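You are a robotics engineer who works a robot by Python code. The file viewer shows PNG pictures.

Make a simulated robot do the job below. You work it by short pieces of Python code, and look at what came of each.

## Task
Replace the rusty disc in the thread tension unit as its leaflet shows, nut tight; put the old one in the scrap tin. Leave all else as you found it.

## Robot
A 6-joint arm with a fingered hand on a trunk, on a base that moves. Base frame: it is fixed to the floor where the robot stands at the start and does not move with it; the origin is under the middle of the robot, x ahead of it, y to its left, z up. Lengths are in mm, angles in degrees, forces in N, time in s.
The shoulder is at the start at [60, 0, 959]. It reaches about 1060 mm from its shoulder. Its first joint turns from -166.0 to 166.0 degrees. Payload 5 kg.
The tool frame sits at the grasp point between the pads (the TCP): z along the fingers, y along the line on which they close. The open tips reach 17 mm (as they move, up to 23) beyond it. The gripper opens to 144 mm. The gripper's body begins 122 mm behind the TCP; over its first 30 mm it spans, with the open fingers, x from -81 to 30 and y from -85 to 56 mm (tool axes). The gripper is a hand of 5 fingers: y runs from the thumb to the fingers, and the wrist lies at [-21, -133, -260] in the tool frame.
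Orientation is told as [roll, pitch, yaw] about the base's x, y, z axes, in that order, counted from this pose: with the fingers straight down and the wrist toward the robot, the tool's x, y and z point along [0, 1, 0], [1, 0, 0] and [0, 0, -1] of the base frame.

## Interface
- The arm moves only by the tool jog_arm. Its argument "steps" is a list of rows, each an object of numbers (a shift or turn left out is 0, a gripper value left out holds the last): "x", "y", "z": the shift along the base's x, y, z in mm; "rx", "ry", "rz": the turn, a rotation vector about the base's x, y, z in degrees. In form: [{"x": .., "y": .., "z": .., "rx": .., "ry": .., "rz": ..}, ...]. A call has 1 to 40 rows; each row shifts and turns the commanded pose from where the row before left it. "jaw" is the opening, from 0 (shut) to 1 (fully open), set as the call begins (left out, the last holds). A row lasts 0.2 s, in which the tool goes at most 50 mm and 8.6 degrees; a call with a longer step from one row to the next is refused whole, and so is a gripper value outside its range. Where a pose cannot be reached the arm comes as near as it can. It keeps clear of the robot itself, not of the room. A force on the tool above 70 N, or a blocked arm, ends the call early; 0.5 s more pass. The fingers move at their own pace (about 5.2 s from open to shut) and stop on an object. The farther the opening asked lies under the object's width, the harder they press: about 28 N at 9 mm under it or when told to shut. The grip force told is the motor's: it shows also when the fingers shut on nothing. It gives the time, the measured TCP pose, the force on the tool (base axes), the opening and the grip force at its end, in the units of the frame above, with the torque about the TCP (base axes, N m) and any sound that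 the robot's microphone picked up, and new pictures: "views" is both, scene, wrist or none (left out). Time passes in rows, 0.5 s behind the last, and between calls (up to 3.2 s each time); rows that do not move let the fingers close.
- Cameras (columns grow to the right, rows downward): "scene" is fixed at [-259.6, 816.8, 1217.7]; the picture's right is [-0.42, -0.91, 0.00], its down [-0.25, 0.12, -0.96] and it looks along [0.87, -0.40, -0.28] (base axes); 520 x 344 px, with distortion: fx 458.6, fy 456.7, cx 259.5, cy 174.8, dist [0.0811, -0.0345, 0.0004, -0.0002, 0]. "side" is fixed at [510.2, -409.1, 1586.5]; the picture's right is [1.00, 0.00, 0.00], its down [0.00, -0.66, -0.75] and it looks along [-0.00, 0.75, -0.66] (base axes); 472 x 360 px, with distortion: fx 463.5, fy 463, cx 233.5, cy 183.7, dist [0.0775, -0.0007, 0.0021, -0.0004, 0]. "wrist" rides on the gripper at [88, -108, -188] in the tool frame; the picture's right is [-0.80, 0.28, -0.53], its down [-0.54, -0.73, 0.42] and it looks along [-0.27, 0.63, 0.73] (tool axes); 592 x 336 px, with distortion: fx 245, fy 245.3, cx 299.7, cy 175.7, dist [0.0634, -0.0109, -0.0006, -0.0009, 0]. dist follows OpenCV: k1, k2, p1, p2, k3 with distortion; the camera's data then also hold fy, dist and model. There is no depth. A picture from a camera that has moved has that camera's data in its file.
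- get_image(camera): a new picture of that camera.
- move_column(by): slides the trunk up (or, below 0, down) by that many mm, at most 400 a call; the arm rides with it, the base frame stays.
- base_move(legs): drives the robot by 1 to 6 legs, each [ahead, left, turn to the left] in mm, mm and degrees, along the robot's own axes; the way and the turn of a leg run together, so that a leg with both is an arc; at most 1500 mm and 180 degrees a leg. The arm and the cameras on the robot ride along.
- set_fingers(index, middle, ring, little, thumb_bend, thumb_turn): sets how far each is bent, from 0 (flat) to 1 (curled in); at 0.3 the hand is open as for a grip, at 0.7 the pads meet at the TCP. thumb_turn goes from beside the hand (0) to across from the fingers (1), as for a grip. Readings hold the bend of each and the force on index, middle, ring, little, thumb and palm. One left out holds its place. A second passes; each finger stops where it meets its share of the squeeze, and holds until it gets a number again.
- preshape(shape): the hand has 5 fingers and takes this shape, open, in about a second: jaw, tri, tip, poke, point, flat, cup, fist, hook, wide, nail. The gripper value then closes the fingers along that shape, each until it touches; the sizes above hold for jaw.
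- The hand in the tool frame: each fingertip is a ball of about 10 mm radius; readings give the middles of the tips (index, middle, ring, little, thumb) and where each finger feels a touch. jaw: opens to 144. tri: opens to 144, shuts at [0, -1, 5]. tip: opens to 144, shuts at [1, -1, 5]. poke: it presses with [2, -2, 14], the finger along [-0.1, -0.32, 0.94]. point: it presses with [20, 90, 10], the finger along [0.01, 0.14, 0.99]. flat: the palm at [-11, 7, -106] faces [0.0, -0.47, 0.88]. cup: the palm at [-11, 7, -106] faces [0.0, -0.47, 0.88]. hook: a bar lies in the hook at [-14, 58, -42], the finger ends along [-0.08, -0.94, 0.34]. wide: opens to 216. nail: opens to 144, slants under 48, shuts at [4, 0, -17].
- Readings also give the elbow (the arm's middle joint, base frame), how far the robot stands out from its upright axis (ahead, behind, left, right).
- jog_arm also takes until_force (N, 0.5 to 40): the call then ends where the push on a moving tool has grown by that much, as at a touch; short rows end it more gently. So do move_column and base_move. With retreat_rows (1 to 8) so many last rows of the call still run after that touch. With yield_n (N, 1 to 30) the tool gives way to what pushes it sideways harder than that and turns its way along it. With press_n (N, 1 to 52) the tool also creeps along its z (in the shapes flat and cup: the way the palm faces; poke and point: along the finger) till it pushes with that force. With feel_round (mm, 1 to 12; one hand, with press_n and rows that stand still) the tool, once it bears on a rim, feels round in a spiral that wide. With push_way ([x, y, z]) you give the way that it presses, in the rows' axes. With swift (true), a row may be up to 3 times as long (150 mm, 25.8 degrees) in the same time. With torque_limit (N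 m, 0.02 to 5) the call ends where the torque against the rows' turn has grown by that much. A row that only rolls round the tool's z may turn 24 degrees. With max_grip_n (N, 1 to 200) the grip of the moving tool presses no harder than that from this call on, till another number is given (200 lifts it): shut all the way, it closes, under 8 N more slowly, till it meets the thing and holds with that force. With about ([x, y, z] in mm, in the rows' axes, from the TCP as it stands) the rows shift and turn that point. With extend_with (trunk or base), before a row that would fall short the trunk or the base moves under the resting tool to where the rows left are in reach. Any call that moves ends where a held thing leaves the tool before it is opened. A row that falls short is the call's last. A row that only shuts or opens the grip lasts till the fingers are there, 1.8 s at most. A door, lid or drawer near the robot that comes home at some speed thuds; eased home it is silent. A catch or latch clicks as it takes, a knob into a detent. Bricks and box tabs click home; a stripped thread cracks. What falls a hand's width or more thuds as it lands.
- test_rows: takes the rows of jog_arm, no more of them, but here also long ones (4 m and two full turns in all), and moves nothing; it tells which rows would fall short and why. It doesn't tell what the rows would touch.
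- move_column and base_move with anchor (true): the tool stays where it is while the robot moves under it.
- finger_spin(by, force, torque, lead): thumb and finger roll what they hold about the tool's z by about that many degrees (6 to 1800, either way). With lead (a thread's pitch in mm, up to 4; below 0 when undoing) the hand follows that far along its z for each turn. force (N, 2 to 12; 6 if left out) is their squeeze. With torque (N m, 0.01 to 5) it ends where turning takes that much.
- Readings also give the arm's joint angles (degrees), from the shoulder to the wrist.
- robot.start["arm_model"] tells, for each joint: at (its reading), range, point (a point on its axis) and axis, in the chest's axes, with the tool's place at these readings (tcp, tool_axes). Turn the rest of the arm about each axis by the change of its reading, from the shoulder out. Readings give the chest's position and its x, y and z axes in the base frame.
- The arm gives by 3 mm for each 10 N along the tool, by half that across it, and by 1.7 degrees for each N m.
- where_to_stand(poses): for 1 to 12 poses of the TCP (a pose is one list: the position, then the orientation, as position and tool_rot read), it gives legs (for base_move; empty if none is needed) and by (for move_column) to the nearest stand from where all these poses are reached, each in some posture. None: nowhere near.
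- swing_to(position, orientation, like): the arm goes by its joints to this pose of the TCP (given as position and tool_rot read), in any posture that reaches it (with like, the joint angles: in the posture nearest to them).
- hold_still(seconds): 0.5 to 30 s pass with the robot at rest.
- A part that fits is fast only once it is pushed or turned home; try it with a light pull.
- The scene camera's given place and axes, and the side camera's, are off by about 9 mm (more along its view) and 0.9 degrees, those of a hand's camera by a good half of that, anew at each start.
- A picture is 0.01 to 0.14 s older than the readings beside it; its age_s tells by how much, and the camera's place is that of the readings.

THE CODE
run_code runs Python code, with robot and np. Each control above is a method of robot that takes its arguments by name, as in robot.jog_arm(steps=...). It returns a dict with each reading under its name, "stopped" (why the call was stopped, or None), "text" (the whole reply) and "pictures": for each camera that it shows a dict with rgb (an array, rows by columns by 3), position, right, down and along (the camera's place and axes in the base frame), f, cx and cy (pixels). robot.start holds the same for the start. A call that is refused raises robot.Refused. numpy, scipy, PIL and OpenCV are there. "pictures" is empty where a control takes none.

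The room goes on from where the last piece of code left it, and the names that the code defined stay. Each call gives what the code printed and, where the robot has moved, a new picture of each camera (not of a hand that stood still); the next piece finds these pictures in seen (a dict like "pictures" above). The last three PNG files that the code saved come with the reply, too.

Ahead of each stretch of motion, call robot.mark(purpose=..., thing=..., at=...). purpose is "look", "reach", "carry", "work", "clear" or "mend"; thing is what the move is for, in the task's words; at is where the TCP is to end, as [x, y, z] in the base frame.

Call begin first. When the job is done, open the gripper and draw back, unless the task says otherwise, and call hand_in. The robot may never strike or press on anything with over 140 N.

Request:
begin()

```text
The code runs in /workdir/runs/start0.
clock: 0.0
position: [144.6, 403.1, 1125.4]
tool_rot: [0.0, 0.0, 0.0]
contact_force: [-0.9, -0.2, -0.8]
torque: [0.03, -0.03, -0.02]
gripper_width: 143.8
finger_force: 0.1
shape: jaw
bend: [0.3, 0.3, 0.3, 0.3, 0.3, 0.97]
finger forces: [0.0, 0.0, 0.0, 0.0, 0.1, 0.0]
fingertips: [[8.9, 81.0, 5.5], [-15.5, 81.6, 6.0], [-39.0, 83.1, 0.4], [-61.3, 79.9, -26.4], [-0.1, -82.5, 3.7]]
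joint angles: [-97.3, -9.9, 0.0, 95.1, -78.9, 121.6, 51.1]
elbow: [64.2, -22.8, 1314.6]
trunk travel left (down, up): [-368.0, 222.0]
robot x, y, heading: [0.6, 0.8, 0.2]
stands out: [319.0, 319.0, 508.0, 319.0]
chest position: [-0.5, 1.8, 958.8]
chest axes: [[1.0, 0.0, 0.0004], [0.0, 1.0, -0.0012], [-0.0004, 0.0012, 1.0]]
at 0 s; pictures: scene, wrist, side
```

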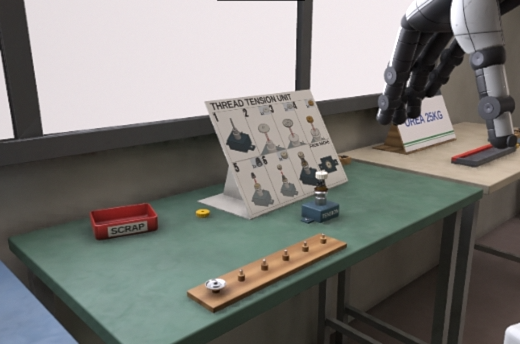

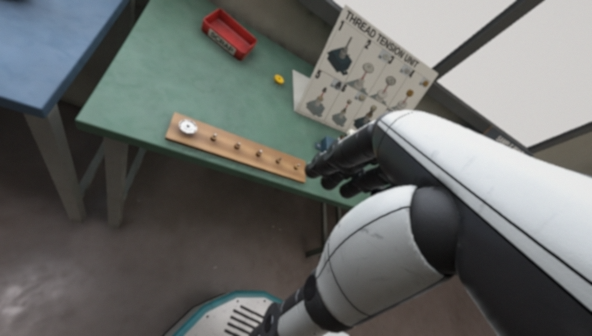

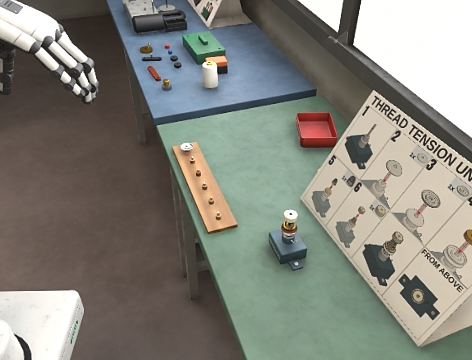

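```python
from PIL import Image
import cv2
print(robot.start.keys())
for k,v in robot.start['pictures'].items():
    print(k,{a:b for a,b in v.items() if a!='rgb'})
print(robot.start['arm_model'])
def crop(p,box,s,name):
    im=Image.fromarray(p['rgb'] if isinstance(p,dict) else p).crop(box)
    im=im.resize((int(im.width*s),int(im.height*s)),Image.LANCZOS); im.save(name)
P=robot.start['pictures']
crop(P['scene'],(190,80,360,230),6,'a.png')
crop(P['side'],(290,80,472,350),4.5,'b.png')
crop(P['wrist'],(280,0,450,160),6,'c.png')
```

```text
dict_keys(['stopped', 'text', 'clock', 'position', 'tool_rot', 'contact_force', 'torque', 'gripper_width', 'finger_force', 'shape', 'bend', 'finger forces', 'fingertips', 'joint angles', 'elbow', 'trunk travel left (down, up)', 'robot x, y, heading', 'stands out', 'chest position', 'chest axes', 'pictures', 'arm_model'])
scene {'position': array([-259.6,  816.8, 1217.7]), 'right': array([-0.4159, -0.9094,  0.    ]), 'down': array([-0.2519,  0.1152, -0.9609]), 'along': array([ 0.8738, -0.3996, -0.277 ]), 'f': 458.6, 'cx': 259.5, 'cy': 174.8, 'fy': 456.7, 'dist': array([ 0.0811, -0.0345,  0.0004, -0.0002,  0.    ]), 'model': 'radial', 'age_s': 0.045}
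wrist {'position': array([  35.1,  490.8, 1314.5]), 'right': array([ 0.2841, -0.7961,  0.5345]), 'down': array([-0.7254, -0.543 , -0.4231]), 'along': array([ 0.627 , -0.2674, -0.7316]), 'f': 245.0, 'cx': 299.7, 'cy': 175.7, 'fy': 245.3, 'dist': array([ 0.0634, -0.0109, -0.0006, -0.0009,  0.    ]), 'model': 'radial', 'age_s': 0.03}
side {'position': array([ 510.2, -409.1, 1586.5]), 'right': array([1.    , 0.0026, 0.    ]), 'down': array([ 0.0017, -0.6561, -0.7547]), 'along': array([-0.002 ,  0.7547, -0.6561]), 'f': 463.5, 'cx': 233.5, 'cy': 183.7, 'fy': 463.0, 'dist': array([ 0.0775, -0.0007,  0.0021, -0.0004,  0.    ]), 'model': 'radial', 'age_s': 0.032}
{'at': [-97.28, -9.93, 0.0, 95.1, -78.91, 121.6, 51.09], 'range': [[-164.0, 164.0], [-84.0, 118.0], [0.0, 0.0], [2.0, 147.0], [-164.0, 164.0], [-164.0, 164.0], [-172.0, 172.0]], 'point': [[60.3, -1.0, -171.4], [60.3, -1.2, 0.2], [62.7, -19.5, 104.7], [63.3, -23.9, 355.4], [47.2, 102.5, 405.6], [12.0, 378.3, 429.4], [54.1, 378.4, 373.5]], 'axis': [[-0.0004, 0.0012, -1.0], [-0.9919, -0.1266, 0.0002], [0.0, 0.0, 0.0], [-0.9919, -0.1266, 0.0002], [-0.1262, 0.9883, 0.0854], [-0.2377, 0.5452, -0.8039], [0.6012, 0.0013, -0.7991]], 'slides': [False, False, False, False, False, False, False], 'tcp': [145.1, 400.0, 169.1], 'tool_axes': [[0.0, 1.0, 0.0016], [1.0, 0.0, -0.0007], [-0.0007, 0.0016, -1.0]]}
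at 0 s; pictures: a.png, b.png, c.png
```

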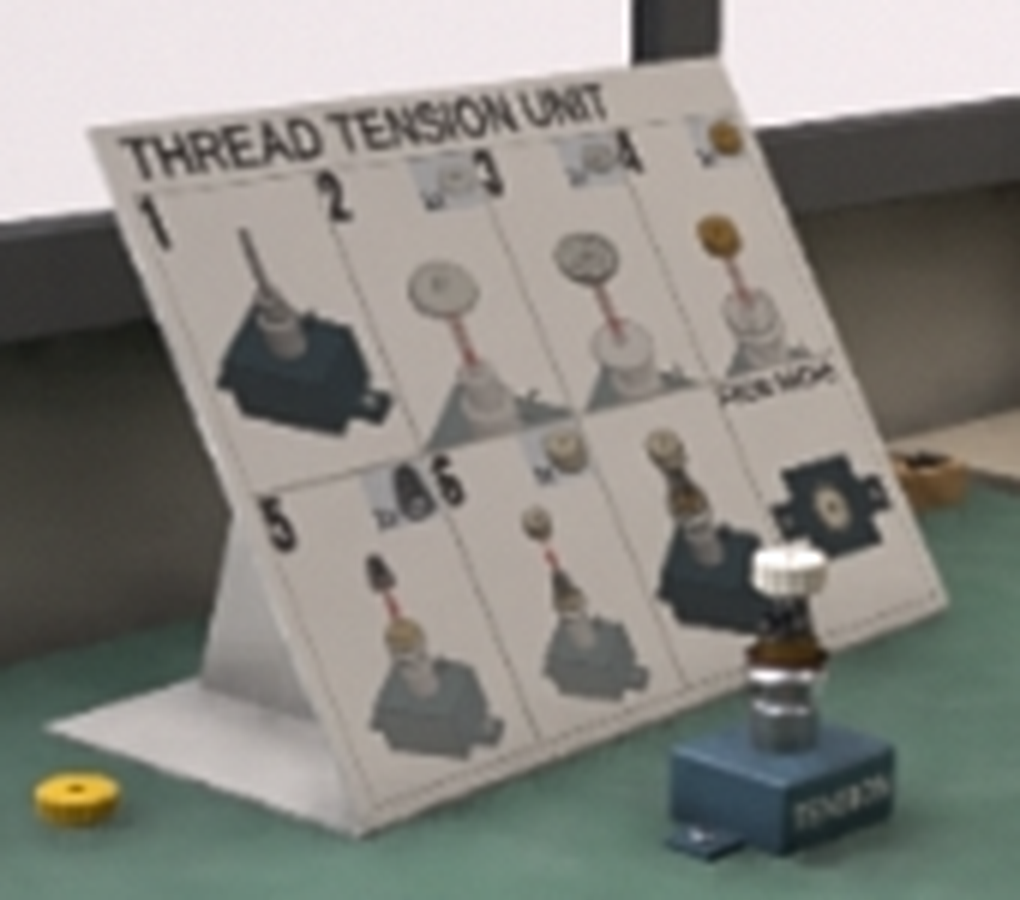

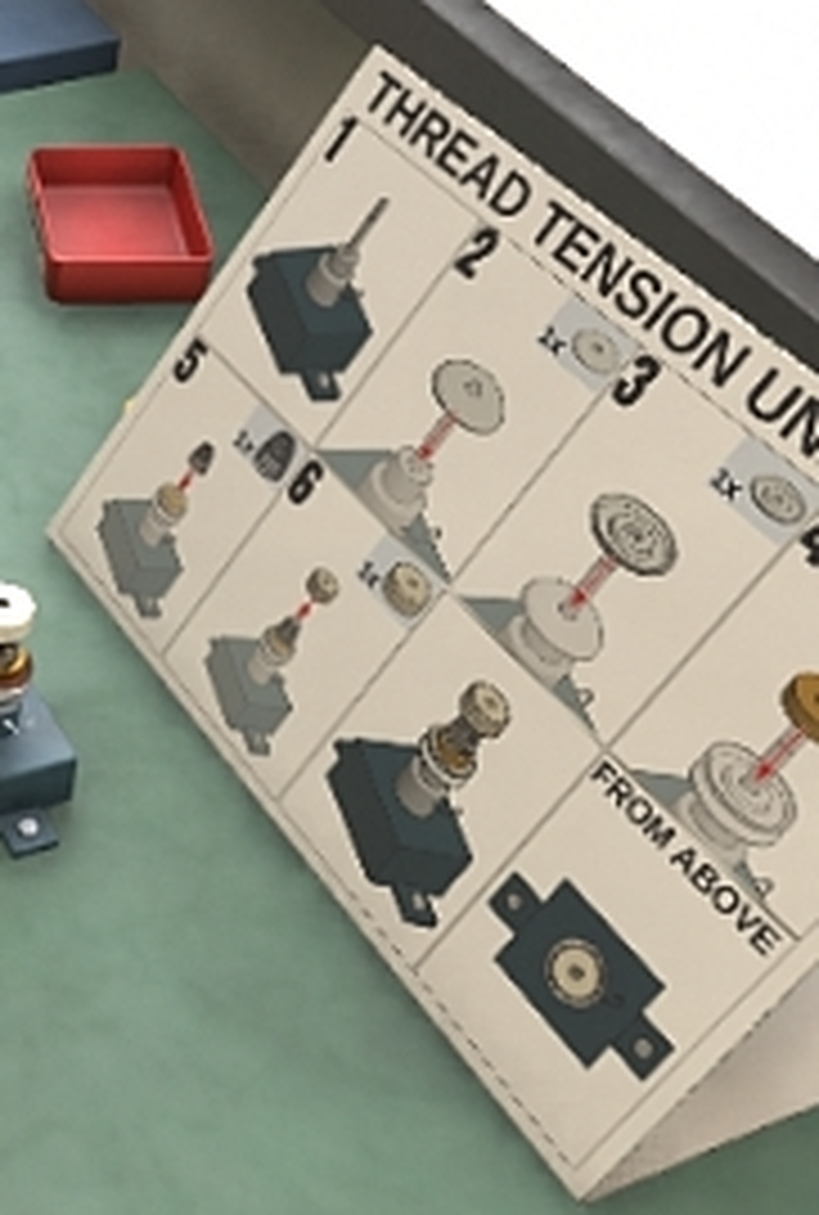

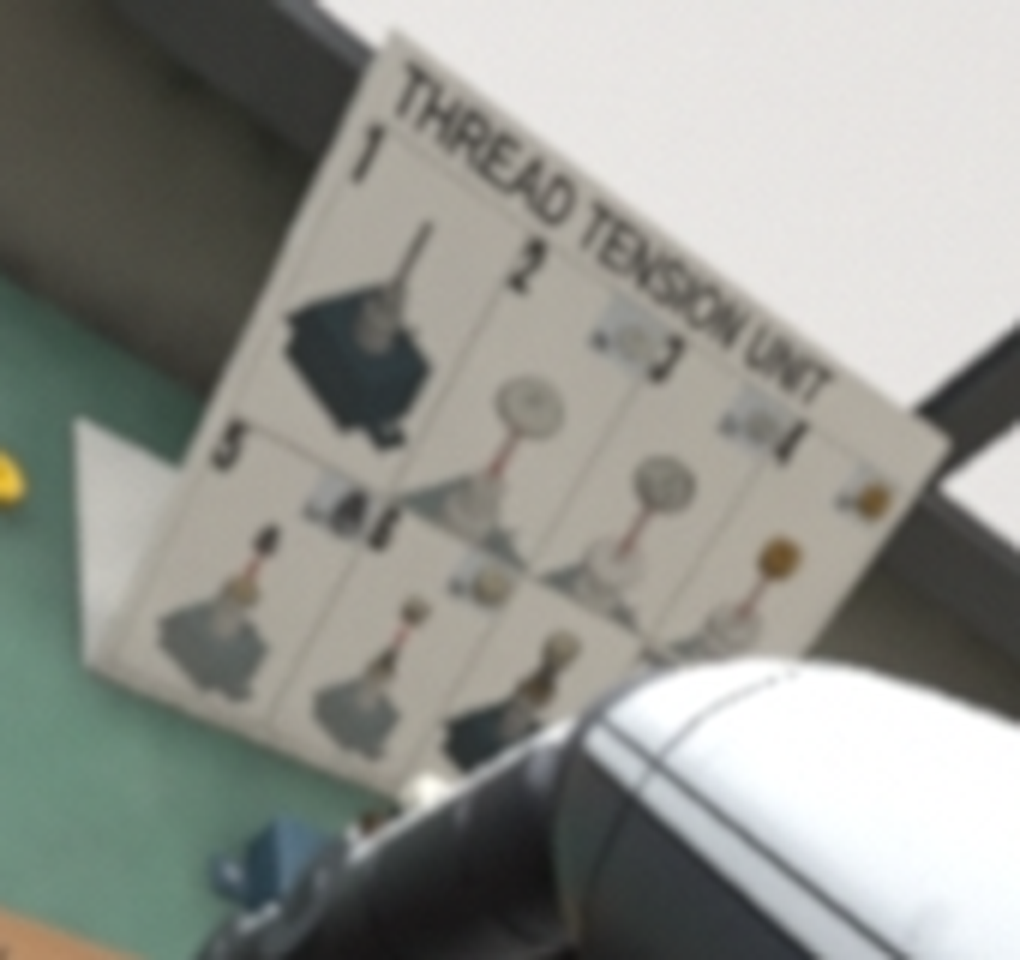

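```python
def avg(cam,n=6):
    ps=[robot.get_image(camera=cam) for _ in range(n)]
    ps=[p['pictures'][cam] for p in ps]
    q=dict(ps[-1]); A=np.array([p['rgb'].astype(float) for p in ps])
    print(cam,'std',A.std(0).mean())
    q['rgb']=A.mean(0).round().astype(np.uint8); return q
S0=avg('scene'); D0=avg('side')
def cr(p,box,s,interp=Image.BICUBIC):
    im=Image.fromarray(p['rgb'] if isinstance(p,dict) else p).crop(box)
    return im.resize((int(im.width*s),int(im.height*s)),interp)
def hcat(ims,name):
    W=sum(i.width for i in ims);H=max(i.height for i in ims)
    o=Image.new('RGB',(W,H));x=0
    for i in ims:o.paste(i,(x,0));x+=i.width
    o.save(name)
hcat([cr(S0,(295,160,345,230),12),cr(D0,(262,200,312,275),12)],'a.png')
hcat([cr(S0,(195,265,255,305),12),cr(D0,(170,135,210,185),12)],'b.png')
hcat([cr(S0,(180,225,355,315),4),cr(D0,(165,135,245,240),6)],'c.png')
```

```text
scene std 0.6872631838658161
side std 0.6919883422474367
at 0 s; pictures: a.png, b.png, c.png
```

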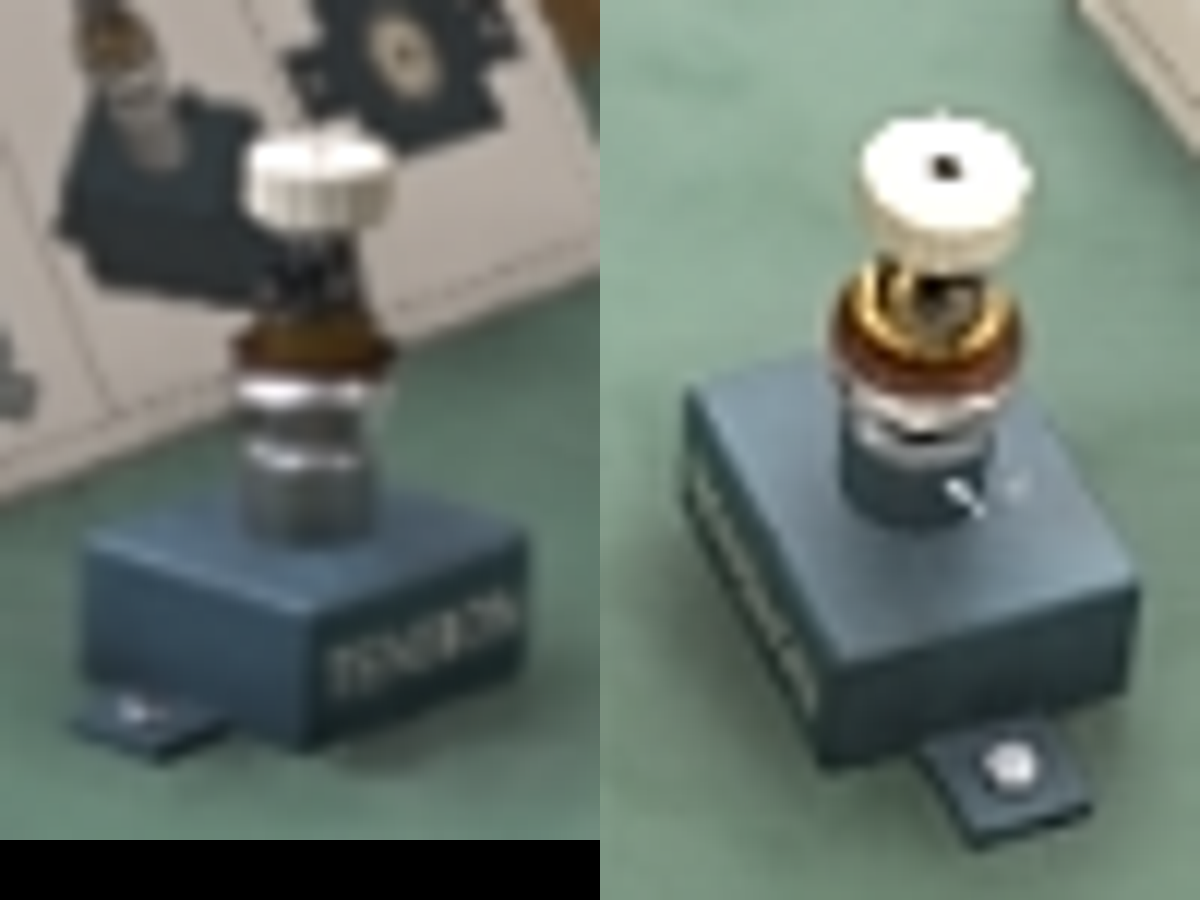

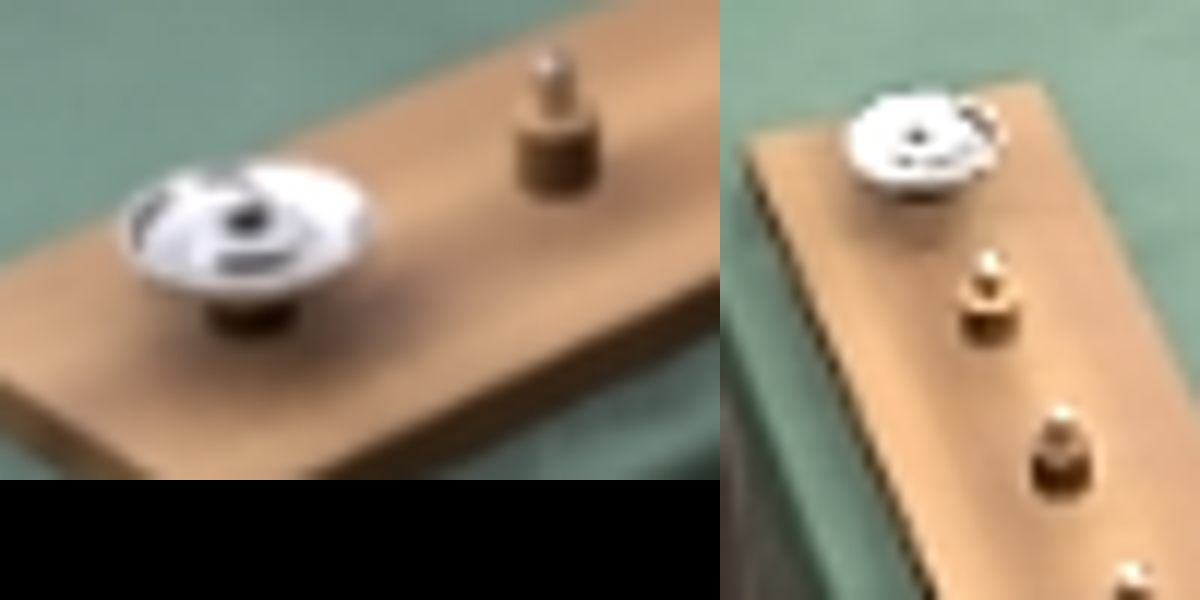

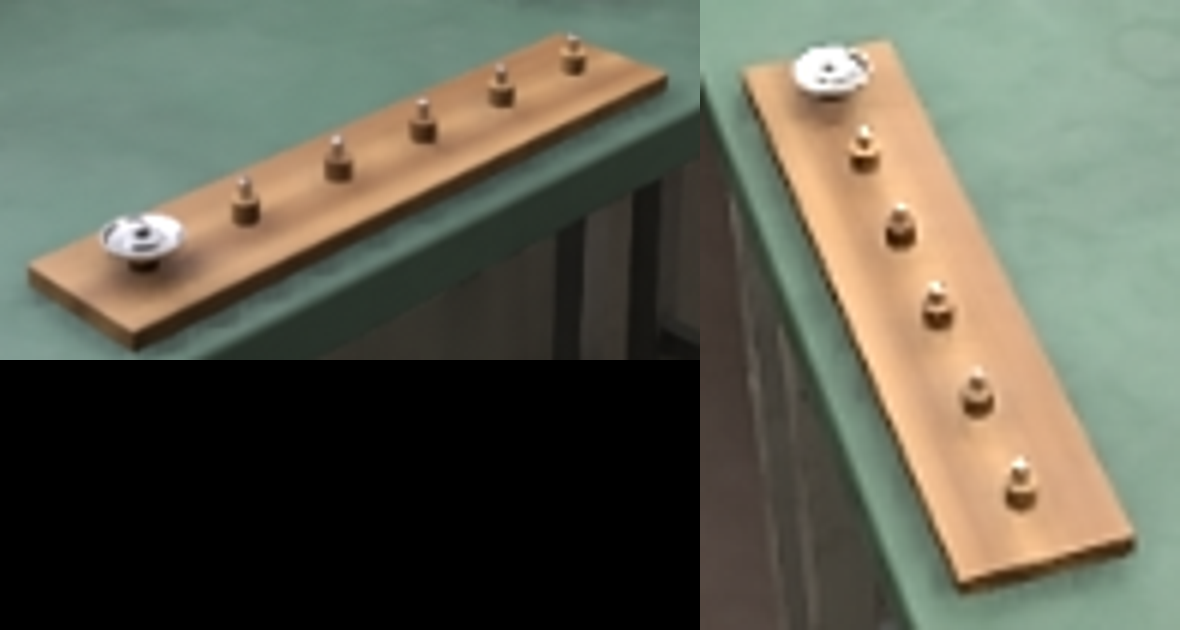

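```python
from scipy.optimize import least_squares
from scipy.spatial.transform import Rotation as Rot
def KK(p): return np.array([[p['f'],0,p['cx']],[0,p.get('fy',p['f']),p['cy']],[0,0,1.]])
def RR(p):
    M=np.array([p['right'],p['down'],p['along']],float)
    u,s,vt=np.linalg.svd(M); return u@vt
def proj(p,X):
    X=np.atleast_2d(np.array(X,float)); c=(X-p['position'])@RR(p).T
    x=c[:,0]/c[:,2];y=c[:,1]/c[:,2];k1,k2,p1,p2,k3=p['dist'];r2=x*x+y*y
    g=1+k1*r2+k2*r2**2+k3*r2**3
    xd=x*g+2*p1*x*y+p2*(r2+2*x*x); yd=y*g+p1*(r2+2*y*y)+2*p2*x*y
    return np.c_[p['f']*xd+p['cx'],p['fy']*yd+p['cy']].squeeze()
def ray(p,uv):
    n=cv2.undistortPointsIter(np.array([[uv]],float),KK(p),np.array(p['dist'],float),None,None,(3,50,1e-9))[0,0]
    d=RR(p).T@np.array([n[0],n[1],1.]); return d/np.linalg.norm(d)
def onz(p,uv,z):
    d=ray(p,uv); return p['position']+d*(z-p['position'][2])/d[2]
def tri(obs):
    A=np.zeros((3,3));b=np.zeros(3)
    for p,uv in obs:
        d=ray(p,uv);M=np.eye(3)-np.outer(d,d);A+=M;b+=M@p['position']
    X=np.linalg.solve(A,b)
    return X,[np.round(proj(p,X)-uv,1) for p,uv in obs]
def cp(box,s,x,y,x0=0): return np.array([box[0]+(x-x0)/s-0.5,box[1]+y/s-0.5])
np.set_printoptions(precision=2,suppress=True,linewidth=160)
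W0=P['wrist']
sa=lambda x,y:cp((295,160),12,x,y); da=lambda x,y:cp((262,200),12,x,y,600)
sb=lambda x,y:cp((195,265),12,x,y); db=lambda x,y:cp((170,135),12,x,y,720)
sc=lambda x,y:cp((180,225),4,x,y); dc=lambda x,y:cp((165,135),6,x,y,700)
F={'nut':(sa(320,155),da(945,167)),'new':(sb(248,218),db(917,136)),
'p1':(sb(550,62),db(988,262)),'p2':(sc(337,140),dc(901,207)),'p3':(sc(421,102),dc(937,286)),'p4':(sc(500,68),dc(978,372)),'p5':(sc(572,37),dc(1021,463)),
'bNL':(sc(133,333),dc(743,69)),'bFL':(sc(28,266),dc(889,41)),'bNR':(sc(668,74),dc(958,580)),'bFR':(sc(562,34),dc(1134,535)),
'uNL':(sa(305,612),da(686,385)),'uNR':(sa(528,530),da(838,662))}
for k,(a,b) in F.items():
    print(k,*tri([(S0,a),(D0,b)]))
hcat([cr(W0,(155,100,345,200),6)],'a.png')
cr(S0,(0,150,520,344),3).save('b.png'); cr(D0,(100,0,472,360),3).save('c.png')
```

```text
nut [621.72 256.57 926.66] [array([-0.6, -0.5]), array([-0.5,  0.8])]
new [379.15 603.56 841.78] [array([0.1, 0.1]), array([ 0. , -0.1])]
p1 [398.5  552.14 844.95] [array([-0.2, -0.2]), array([-0.1,  0.2])]
p2 [417.49 499.56 844.68] [array([-0.4, -0.4]), array([-0.2,  0.3])]
p3 [435.31 447.94 845.3 ] [array([-0.4, -0.3]), array([-0.2,  0.3])]
p4 [453.76 395.45 845.46] [array([-0.6, -0.5]), array([-0.4,  0.5])]
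p5 [471.79 343.69 845.75] [array([-0.7, -0.6]), array([-0.5,  0.6])]
bNL [336.91 623.12 825.91] [array([-0.3, -0.3]), array([-0.1,  0.2])]
bFL [402.39 645.79 825.52] [array([-0.3, -0.3]), array([-0.1,  0.2])]
bNR [448.99 300.78 826.95] [array([-0.9, -0.6]), array([-0.6,  0.7])]
bFR [514.26 323.03 827.45] [array([-0.9, -0.7]), array([-0.7,  0.9])]
uNL [583.46 280.39 848.02] [array([-0.6, -0.5]), array([-0.5,  0.6])]
uNR [605.54 215.45 848.15] [array([-0.7, -0.6]), array([-0.6,  0.8])]
at 0 s; pictures: a.png, b.png, c.png
```

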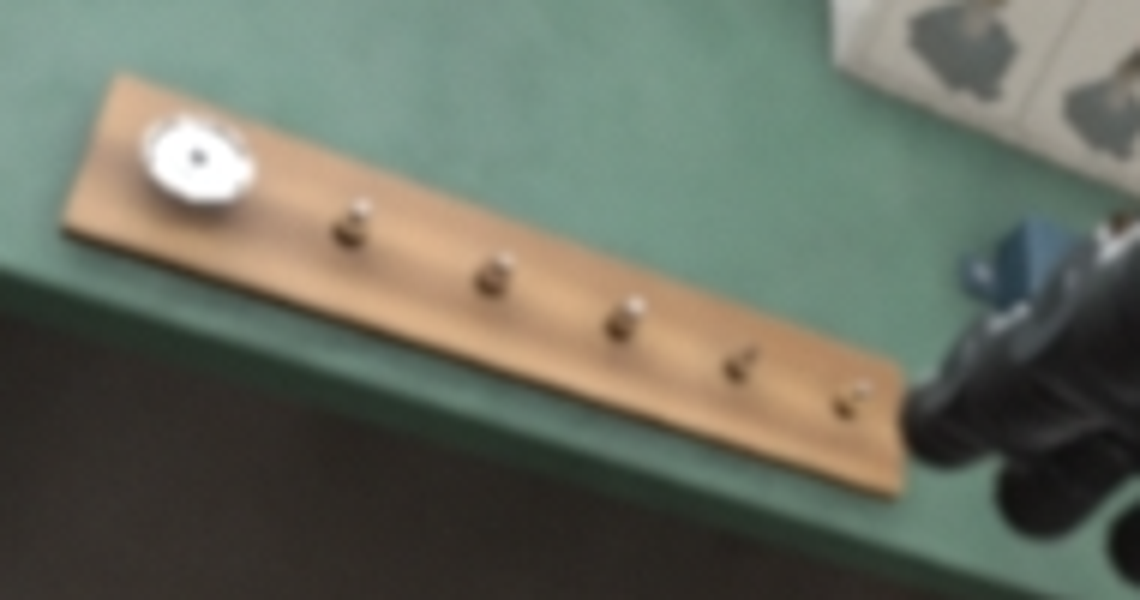

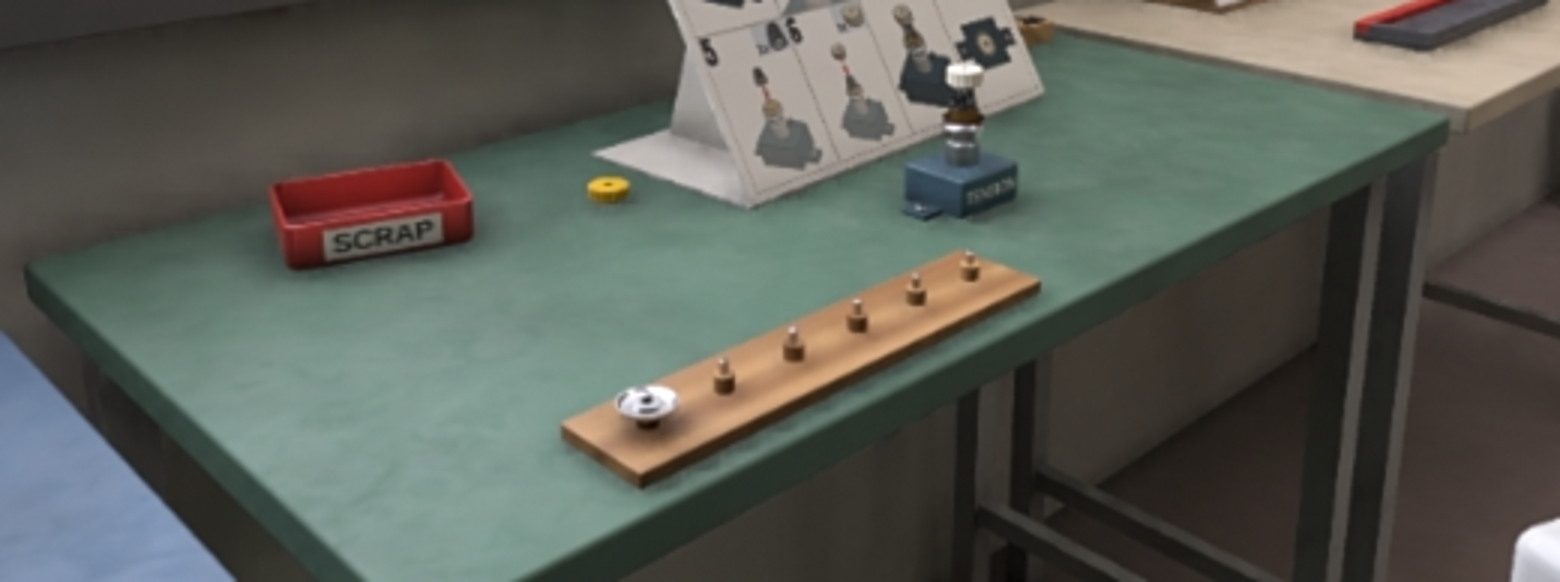

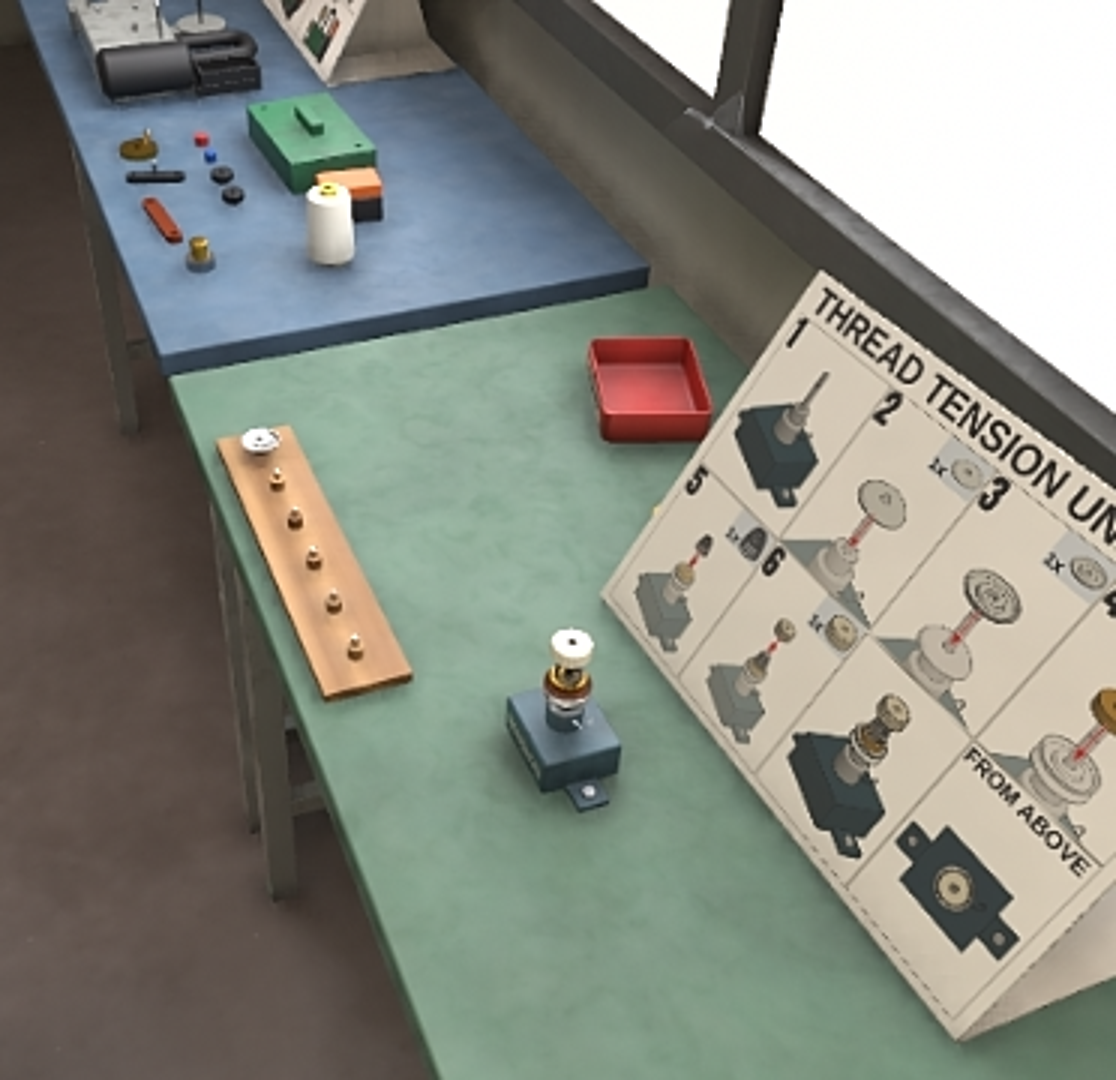

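```python
s3=lambda x,y:cp((0,150),3,x,y); d3=lambda x,y:cp((100,0),3,x,y)
G={'leafBL':(s3(750,207),d3(601,597)),'leafBR':(s3(1045,92),d3(958,1040)),'leafTL':(cp((190,80),6,88,129),d3(820,269)),
'tinNL':(s3(285,228),d3(590,339)),'tinNR':(s3(473,198),d3(601,414)),'tinFL':(s3(270,184),d3(690,338)),'tinFR':(s3(445,159),d3(712,414)),
'tabFL':(s3(25,262),d3(664,286))}
for k,(a,b) in G.items(): print(k,*tri([(S0,a),(D0,b)]))
print(robot.where_to_stand(poses=[[622,257,930,0,0,20],[622,257,890,0,0,20],[380,603,845,0,0,20],[472,344,845,0,0,20],[740,660,880,0,0,20]])['text'])
r=robot.test_rows(steps=[dict(x=477,y=-146,z=-150,rz=20),dict(z=-80),dict(z=80),dict(x=-150,y=87),dict(z=-130),dict(z=80),dict(x=270,y=320),dict(x=-360,y=-60),dict(z=-80)])
print(r['text'])
```

```text
leafBL [668.89 418.42 819.33] [array([-0.1, -0.1]), array([-0.1,  0.2])]
leafBR [832.04  30.17 823.2 ] [array([-1.1, -0.9]), array([-1.4,  1.9])]
leafTL [ 804.82  476.49 1083.77] [array([-0.2, -0.4]), array([-0.2,  0.5])]
tinNL [690.94 756.02 851.51] [array([0.2, 0.2]), array([ 0.1, -0.2])]
tinNR [688.35 628.08 853.13] [array([0.2, 0.3]), array([ 0.1, -0.3])]
tinFL [788.12 757.21 851.27] [array([0. , 0.1]), array([ 0., -0.])]
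tinFR [788.31 628.53 851.82] [array([0., 0.]), array([ 0., -0.])]
tabFL [789.89 918.67 816.8 ] [array([0.5, 0.7]), array([ 0.2, -0.5])]
legs: [[0.0, 375.0, 0.0]]
by: 0.0
would fall short: row 7, 8 (row 7: the arm is stretched; short by 88.0 mm and 0.0 degrees; another posture of the arm reaches the last pose; with extend_with the robot looks for a place from which the rows are in reach)
fingertips at the last pose, as now bent (base frame): [[455.0, 639.0, 842.0], [464.0, 616.0, 841.0], [473.0, 594.0, 847.0], [478.0, 573.0, 873.0], [304.0, 574.0, 844.0]]
at 0 s; pictures: scene, wrist, side
```

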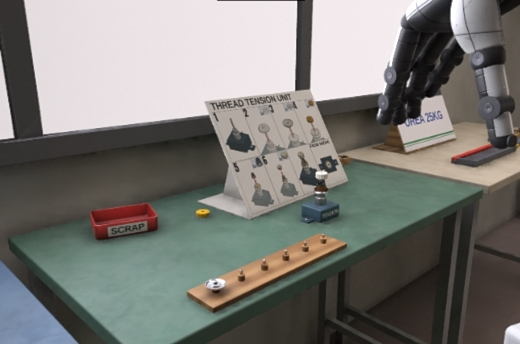

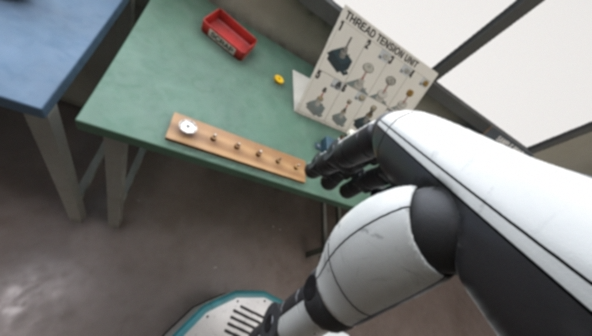

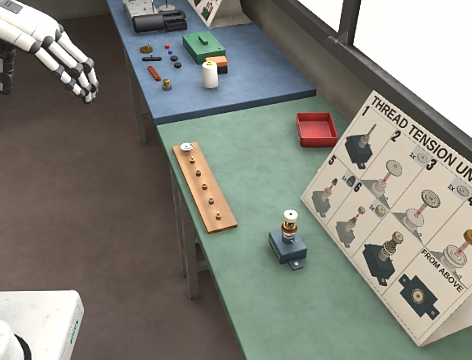

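```python
R0=np.array([[0,1,0],[1,0,0],[0,0,-1.]]).T
def Rrpy(rpy): return Rot.from_euler('xyz',rpy,degrees=True)
def Rtool(rpy): return Rrpy(rpy).as_matrix()@R0
def rowsto(poses,start):
    p,o=start; out=[]
    for q,w in poses:
        rv=(Rrpy(w)*Rrpy(o).inv()).as_rotvec(degrees=True); d=np.array(q,float)-p
        out.append(dict(zip(['x','y','z','rx','ry','rz'],map(float,[*d,*rv])))); p,o=np.array(q,float),w
    return out
st=(np.array(robot.start['position']),[0,0,0])
for tgt,o in [([725,670,850],[0,0,45]),([725,670,850],[0,-15,45]),([725,670,850],[0,-25,45]),([735,685,850],[0,-30,45]),([735,685,850],[0,-40,45])]:
    r=robot.test_rows(steps=rowsto([([622,257,980],[0,0,20]),([600,450,960],[0,0,25]),([tgt[0],tgt[1],900],o),(tgt,o)],st))
    print(tgt,o,r['text'].split('\n')[0])
print(robot.where_to_stand(poses=[[622,257,970,0,0,20],[622,257,890,0,0,20],[380,603,845,0,0,20],[472,344,845,0,0,20]])['text'])
```

```text
[725, 670, 850] [0, 0, 45] would fall short: row 3, 4 (row 3: the arm is stretched; short by 77.0 mm and 6.0 degrees; no clear posture reaches the last pose from here; it does with the base 71.0 mm ahead and 71.0 to the left and the trunk moved by 150.0; it does with the tool turned by [21.0, -21.0, 0.0] degrees about the base axes; with extend_with the robot looks for a place from which the rows are in reach)
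[725, 670, 850] [0, -15, 45] every row is in reach
[725, 670, 850] [0, -25, 45] every row is in reach
[735, 685, 850] [0, -30, 45] every row is in reach
[735, 685, 850] [0, -40, 45] would fall short: row 3, 4 (row 3: the arm can't take that pose from this posture; short by 75.0 mm and 12.0 degrees; another posture of the arm reaches the last pose; with extend_with the robot looks for a place from which the rows are in reach)
legs: []
by: 0.0
at 0 s; pictures: scene, wrist, side
```

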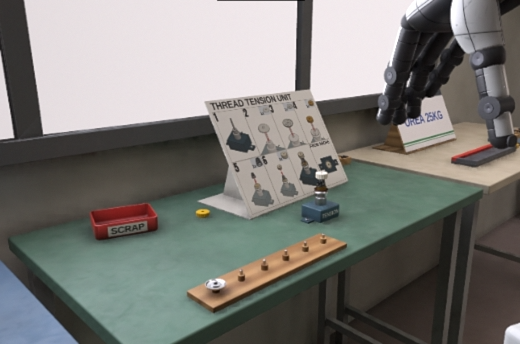

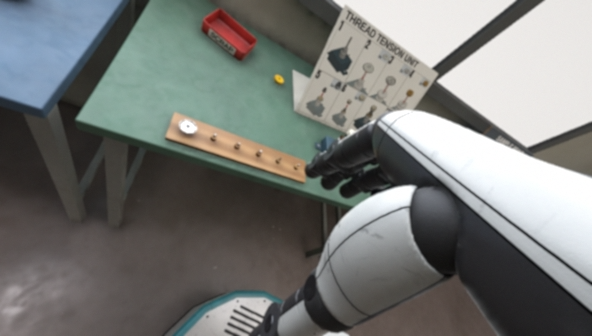

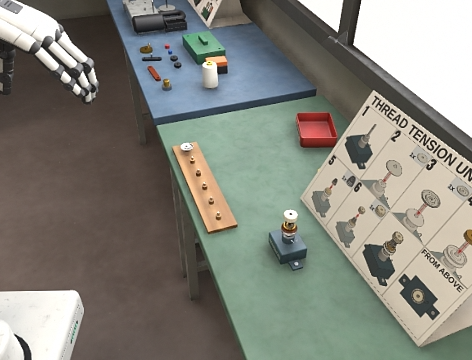

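```python
CMD={'p':np.array(robot.start['position'],float),'o':[0,0,0]}
LOG=[]
def brief(r):
    print('t',r['clock'],'pos',r['position'],'rot',r['tool_rot'],'F',r['contact_force'],'T',r['torque'],'w',r['gripper_width'],'gf',r['finger_force'],'stop',r['stopped'])
    print('  tips',r['fingertips'][0],r['fingertips'][4],'ff',r['finger forces'])
    std={'stopped','text','clock','position','tool_rot','contact_force','torque','gripper_width','finger_force','shape','bend','finger forces','fingertips','joint angles','elbow','trunk travel left (down, up)','robot x, y, heading','stands out','chest position','chest axes','pictures'}
    for k in r:
        if k not in std: print('  ',k,r[k])
def mkrows(pts,rots):
    rows=[]
    for i in range(1,len(pts)):
        d=pts[i]-pts[i-1]; rv=(rots[i]*rots[i-1].inv()).as_rotvec(degrees=True)
        rows.append(dict(zip(['x','y','z','rx','ry','rz'],map(float,[*d,*rv]))))
    return rows
def path(p,o=None,via=None,step=30,ease=True):
    # Bezier path from the commanded pose through control points 'via'
    o=CMD['o'] if o is None else o
    C=np.array([CMD['p']]+list(via or [])+[p],float)
    from math import comb
    n=len(C)-1; t=np.linspace(0,1,400)
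    B=sum(comb(n,i)*(t**i*(1-t)**(n-i))[:,None]*C[i] for i in range(n+1))
    s=np.r_[0,np.cumsum(np.linalg.norm(np.diff(B,axis=0),axis=1))]; L=s[-1]
    rv=(Rrpy(o)*Rrpy(CMD['o']).inv()).as_rotvec(degrees=True)
    k=1.35 if ease else 1
    N=int(max(1,np.ceil(k*L/step),np.ceil(k*np.linalg.norm(rv)/7)))
    u=np.linspace(0,1,N+1)
    if ease: u=0.3*u+0.7*(3*u**2-2*u**3)
    pts=np.array([np.interp(u*L,s,B[:,j]) for j in range(3)]).T if L>1e-6 else np.repeat(C[:1],N+1,0)
    rots=[Rot.from_rotvec(rv*x,degrees=True)*Rrpy(CMD['o']) for x in u]
    return mkrows(pts,rots),o
def go(p,o=None,via=None,step=30,ease=True,hold=0,**kw):
    rows,o=path(p,o,via,step,ease)
    r=robot.jog_arm(steps=rows+[{'z':0}]*hold,**kw); LOG.append(r)
    CMD['p']=np.array(p,float); CMD['o']=list(o)
    if r['stopped']: CMD['p']=np.array(r['position'],float)
    brief(r); return r
SN=[]
def snap(r=None,n=3):
    d={}
    for cam in ['wrist','scene','side']:
        ps=[robot.get_image(camera=cam)['pictures'][cam] for _ in range(n)]
        q=dict(ps[-1]); q['rgb']=np.mean([p['rgb'].astype(float) for p in ps],0).round().astype(np.uint8); d[cam]=q
    d['r']=r or LOG[-1]; SN.append(d); print('snap',len(SN)-1); return d
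SN.append({'wrist':W0,'scene':S0,'side':D0,'r':robot.start})
robot.mark(purpose='reach',thing='nut of the thread tension unit',at=[622,257,930])
r=robot.preshape(shape='tip'); print(r['text'])
r=go([380,335,1020],[0,0,12],step=35,jaw=0.36)
print(r['text'])
d=snap(r)
cr(d['wrist'],(0,0,592,336),2.5).save('a.png')
```

```text
clock: 0.9
position: [144.5, 401.8, 1127.0]
tool_rot: [-0.2, 0.0, -0.1]
contact_force: [0.4, 0.4, 0.2]
torque: [-0.03, 0.01, -0.02]
gripper_width: 140.0
finger_force: 0.0
shape: tip
bend: [0.32, 0.9, 0.94, 0.92, 0.31, 0.97]
finger forces: [0.0, 0.0, 0.1, 0.0, 0.0, 0.0]
fingertips: [[1.0, 76.1, 6.2], [-13.1, -4.9, -59.7], [-36.1, -10.0, -75.9], [-52.1, -13.4, -78.9], [-0.1, -82.5, 3.7]]
joint angles: [-97.3, -9.8, 0.0, 94.9, -79.1, 121.9, 50.9]
elbow: [64.2, -22.8, 1314.6]
trunk travel left (down, up): [-368.0, 222.0]
robot x, y, heading: [0.6, 0.8, 0.2]
stands out: [319.0, 319.0, 508.0, 319.0]
chest position: [-0.6, 1.8, 958.8]
chest axes: [[1.0, 0.0, 0.0004], [0.0, 1.0, -0.0012], [-0.0004, 0.0012, 1.0]]
t 4.0 pos [380.8, 334.5, 1020.3] rot [0.0, 0.0, 11.9] F [-0.5, 0.2, 0.0] T [-0.04, 0.01, -0.02] w 51.6 gf 0.0 stop None
  tips [1.2, 35.1, 6.4] [-0.5, -37.2, 3.9] ff [0.0, 0.0, 0.0, 0.0, 0.0, 0.1]
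   joints allow a turn about the tool's z of [110.0, -140.0]
clock: 4.0
position: [380.8, 334.5, 1020.3]
tool_rot: [0.0, 0.0, 11.9]
contact_force: [-0.5, 0.2, 0.0]
torque: [-0.04, 0.01, -0.02]
gripper_width: 51.6
finger_force: 0.0
shape: tip
bend: [0.55, 0.93, 0.95, 0.96, 0.56, 1.0]
finger forces: [0.0, 0.0, 0.0, 0.0, 0.0, 0.1]
fingertips: [[1.2, 35.1, 6.4], [-13.1, -6.3, -67.3], [-35.2, -9.9, -78.4], [-50.9, -11.2, -87.1], [-0.5, -37.2, 3.9]]
joint angles: [-55.8, -17.1, 0.0, 116.3, -48.3, 65.9, 37.6]
elbow: [25.1, -55.6, 1309.5]
joints allow a turn about the tool's z of: [110.0, -140.0]
trunk travel left (down, up): [-368.0, 222.0]
robot x, y, heading: [0.6, 0.8, 0.2]
stands out: [448.0, 319.0, 412.0, 319.0]
chest position: [-0.1, 1.6, 958.8]
chest axes: [[1.0, 0.0, -0.0001], [0.0, 1.0, -0.001], [0.0001, 0.001, 1.0]]
snap 1
at 4 s; pictures: scene, wrist, side, a.png
```

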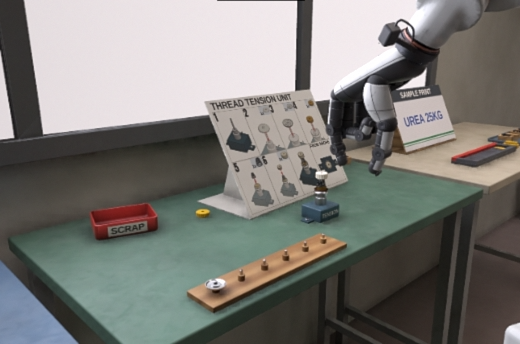

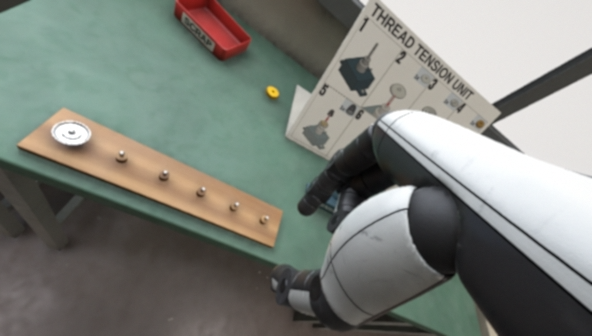

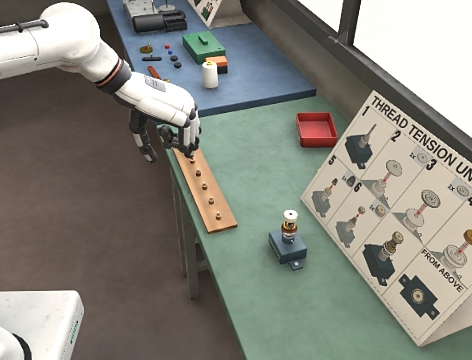

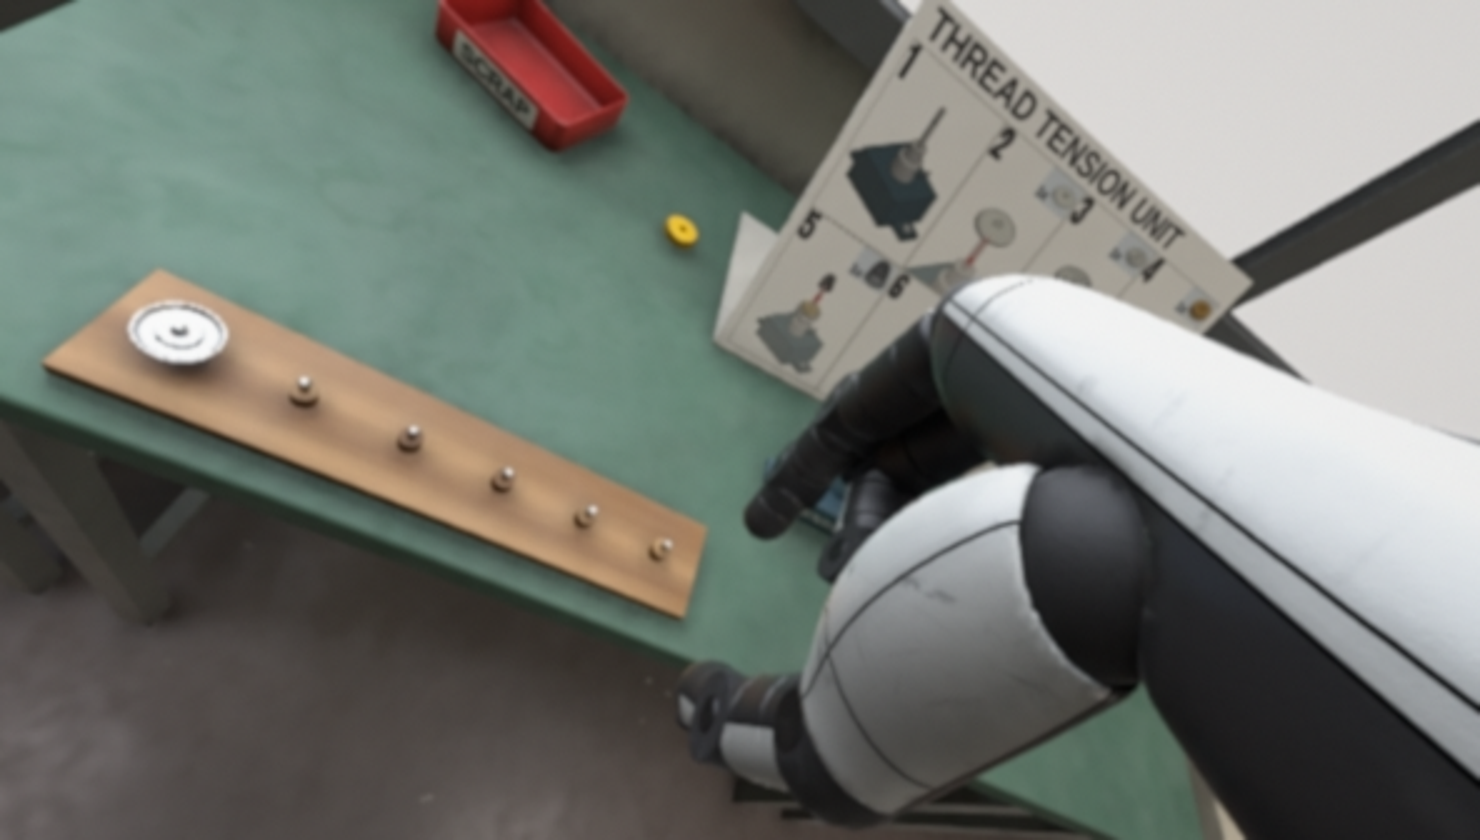

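```python
from PIL import ImageDraw
def tipsW(r):
    R=Rtool(r['tool_rot']); return np.array(r['position'])+np.array(r['fingertips'])[[0,4]]@R.T
def crm(p,box,s,pts=(),circ=(),lines=(),gam=1):
    rgb=p['rgb']
    if gam!=1: rgb=(255*(rgb/255.)**gam).astype(np.uint8)
    im=cr(rgb,box,s); dr=ImageDraw.Draw(im)
    T=lambda uv:((uv[0]+.5-box[0])*s,(uv[1]+.5-box[1])*s)
    for X in pts:
        x,y=T(proj(p,X)); dr.line([x-5,y,x+5,y],fill=(255,0,0)); dr.line([x,y-5,x,y+5],fill=(255,0,0))
    for X,rad in circ:
        v=np.array(X)-p['position']; v/=np.linalg.norm(v); a=np.cross(v,[0,0.1,1]);a/=np.linalg.norm(a);b=np.cross(v,a)
        th=np.linspace(0,2*np.pi,40); dr.line([T(u) for u in proj(p,X+rad*(np.outer(np.cos(th),a)+np.outer(np.sin(th),b)))],fill=(0,255,255))
    for Ln in lines: dr.line([T(u) for u in proj(p,Ln)],fill=(255,0,255))
    return im
def ring(c,rad):
    th=np.linspace(0,2*np.pi,50); return np.array(c)+rad*np.c_[np.cos(th),np.sin(th),0*th]
d=SN[1]; tp=tipsW(d['r']); C=[(t,10) for t in tp]
crm(d['wrist'],(10,100,290,255),6).save('a.png')
hcat([crm(d['wrist'],(260,180,330,315),7,circ=C,gam=.7),crm(d['scene'],(325,130,395,185),8,circ=C,gam=.7),crm(d['side'],(130,120,205,175),8,circ=C,gam=.7)],'b.png')
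hcat([crm(d['wrist'],(170,0,340,160),6),crm(W0,(195,0,320,130),6)],'c.png')
```

```text
at 4 s; pictures: a.png, b.png, c.png
```

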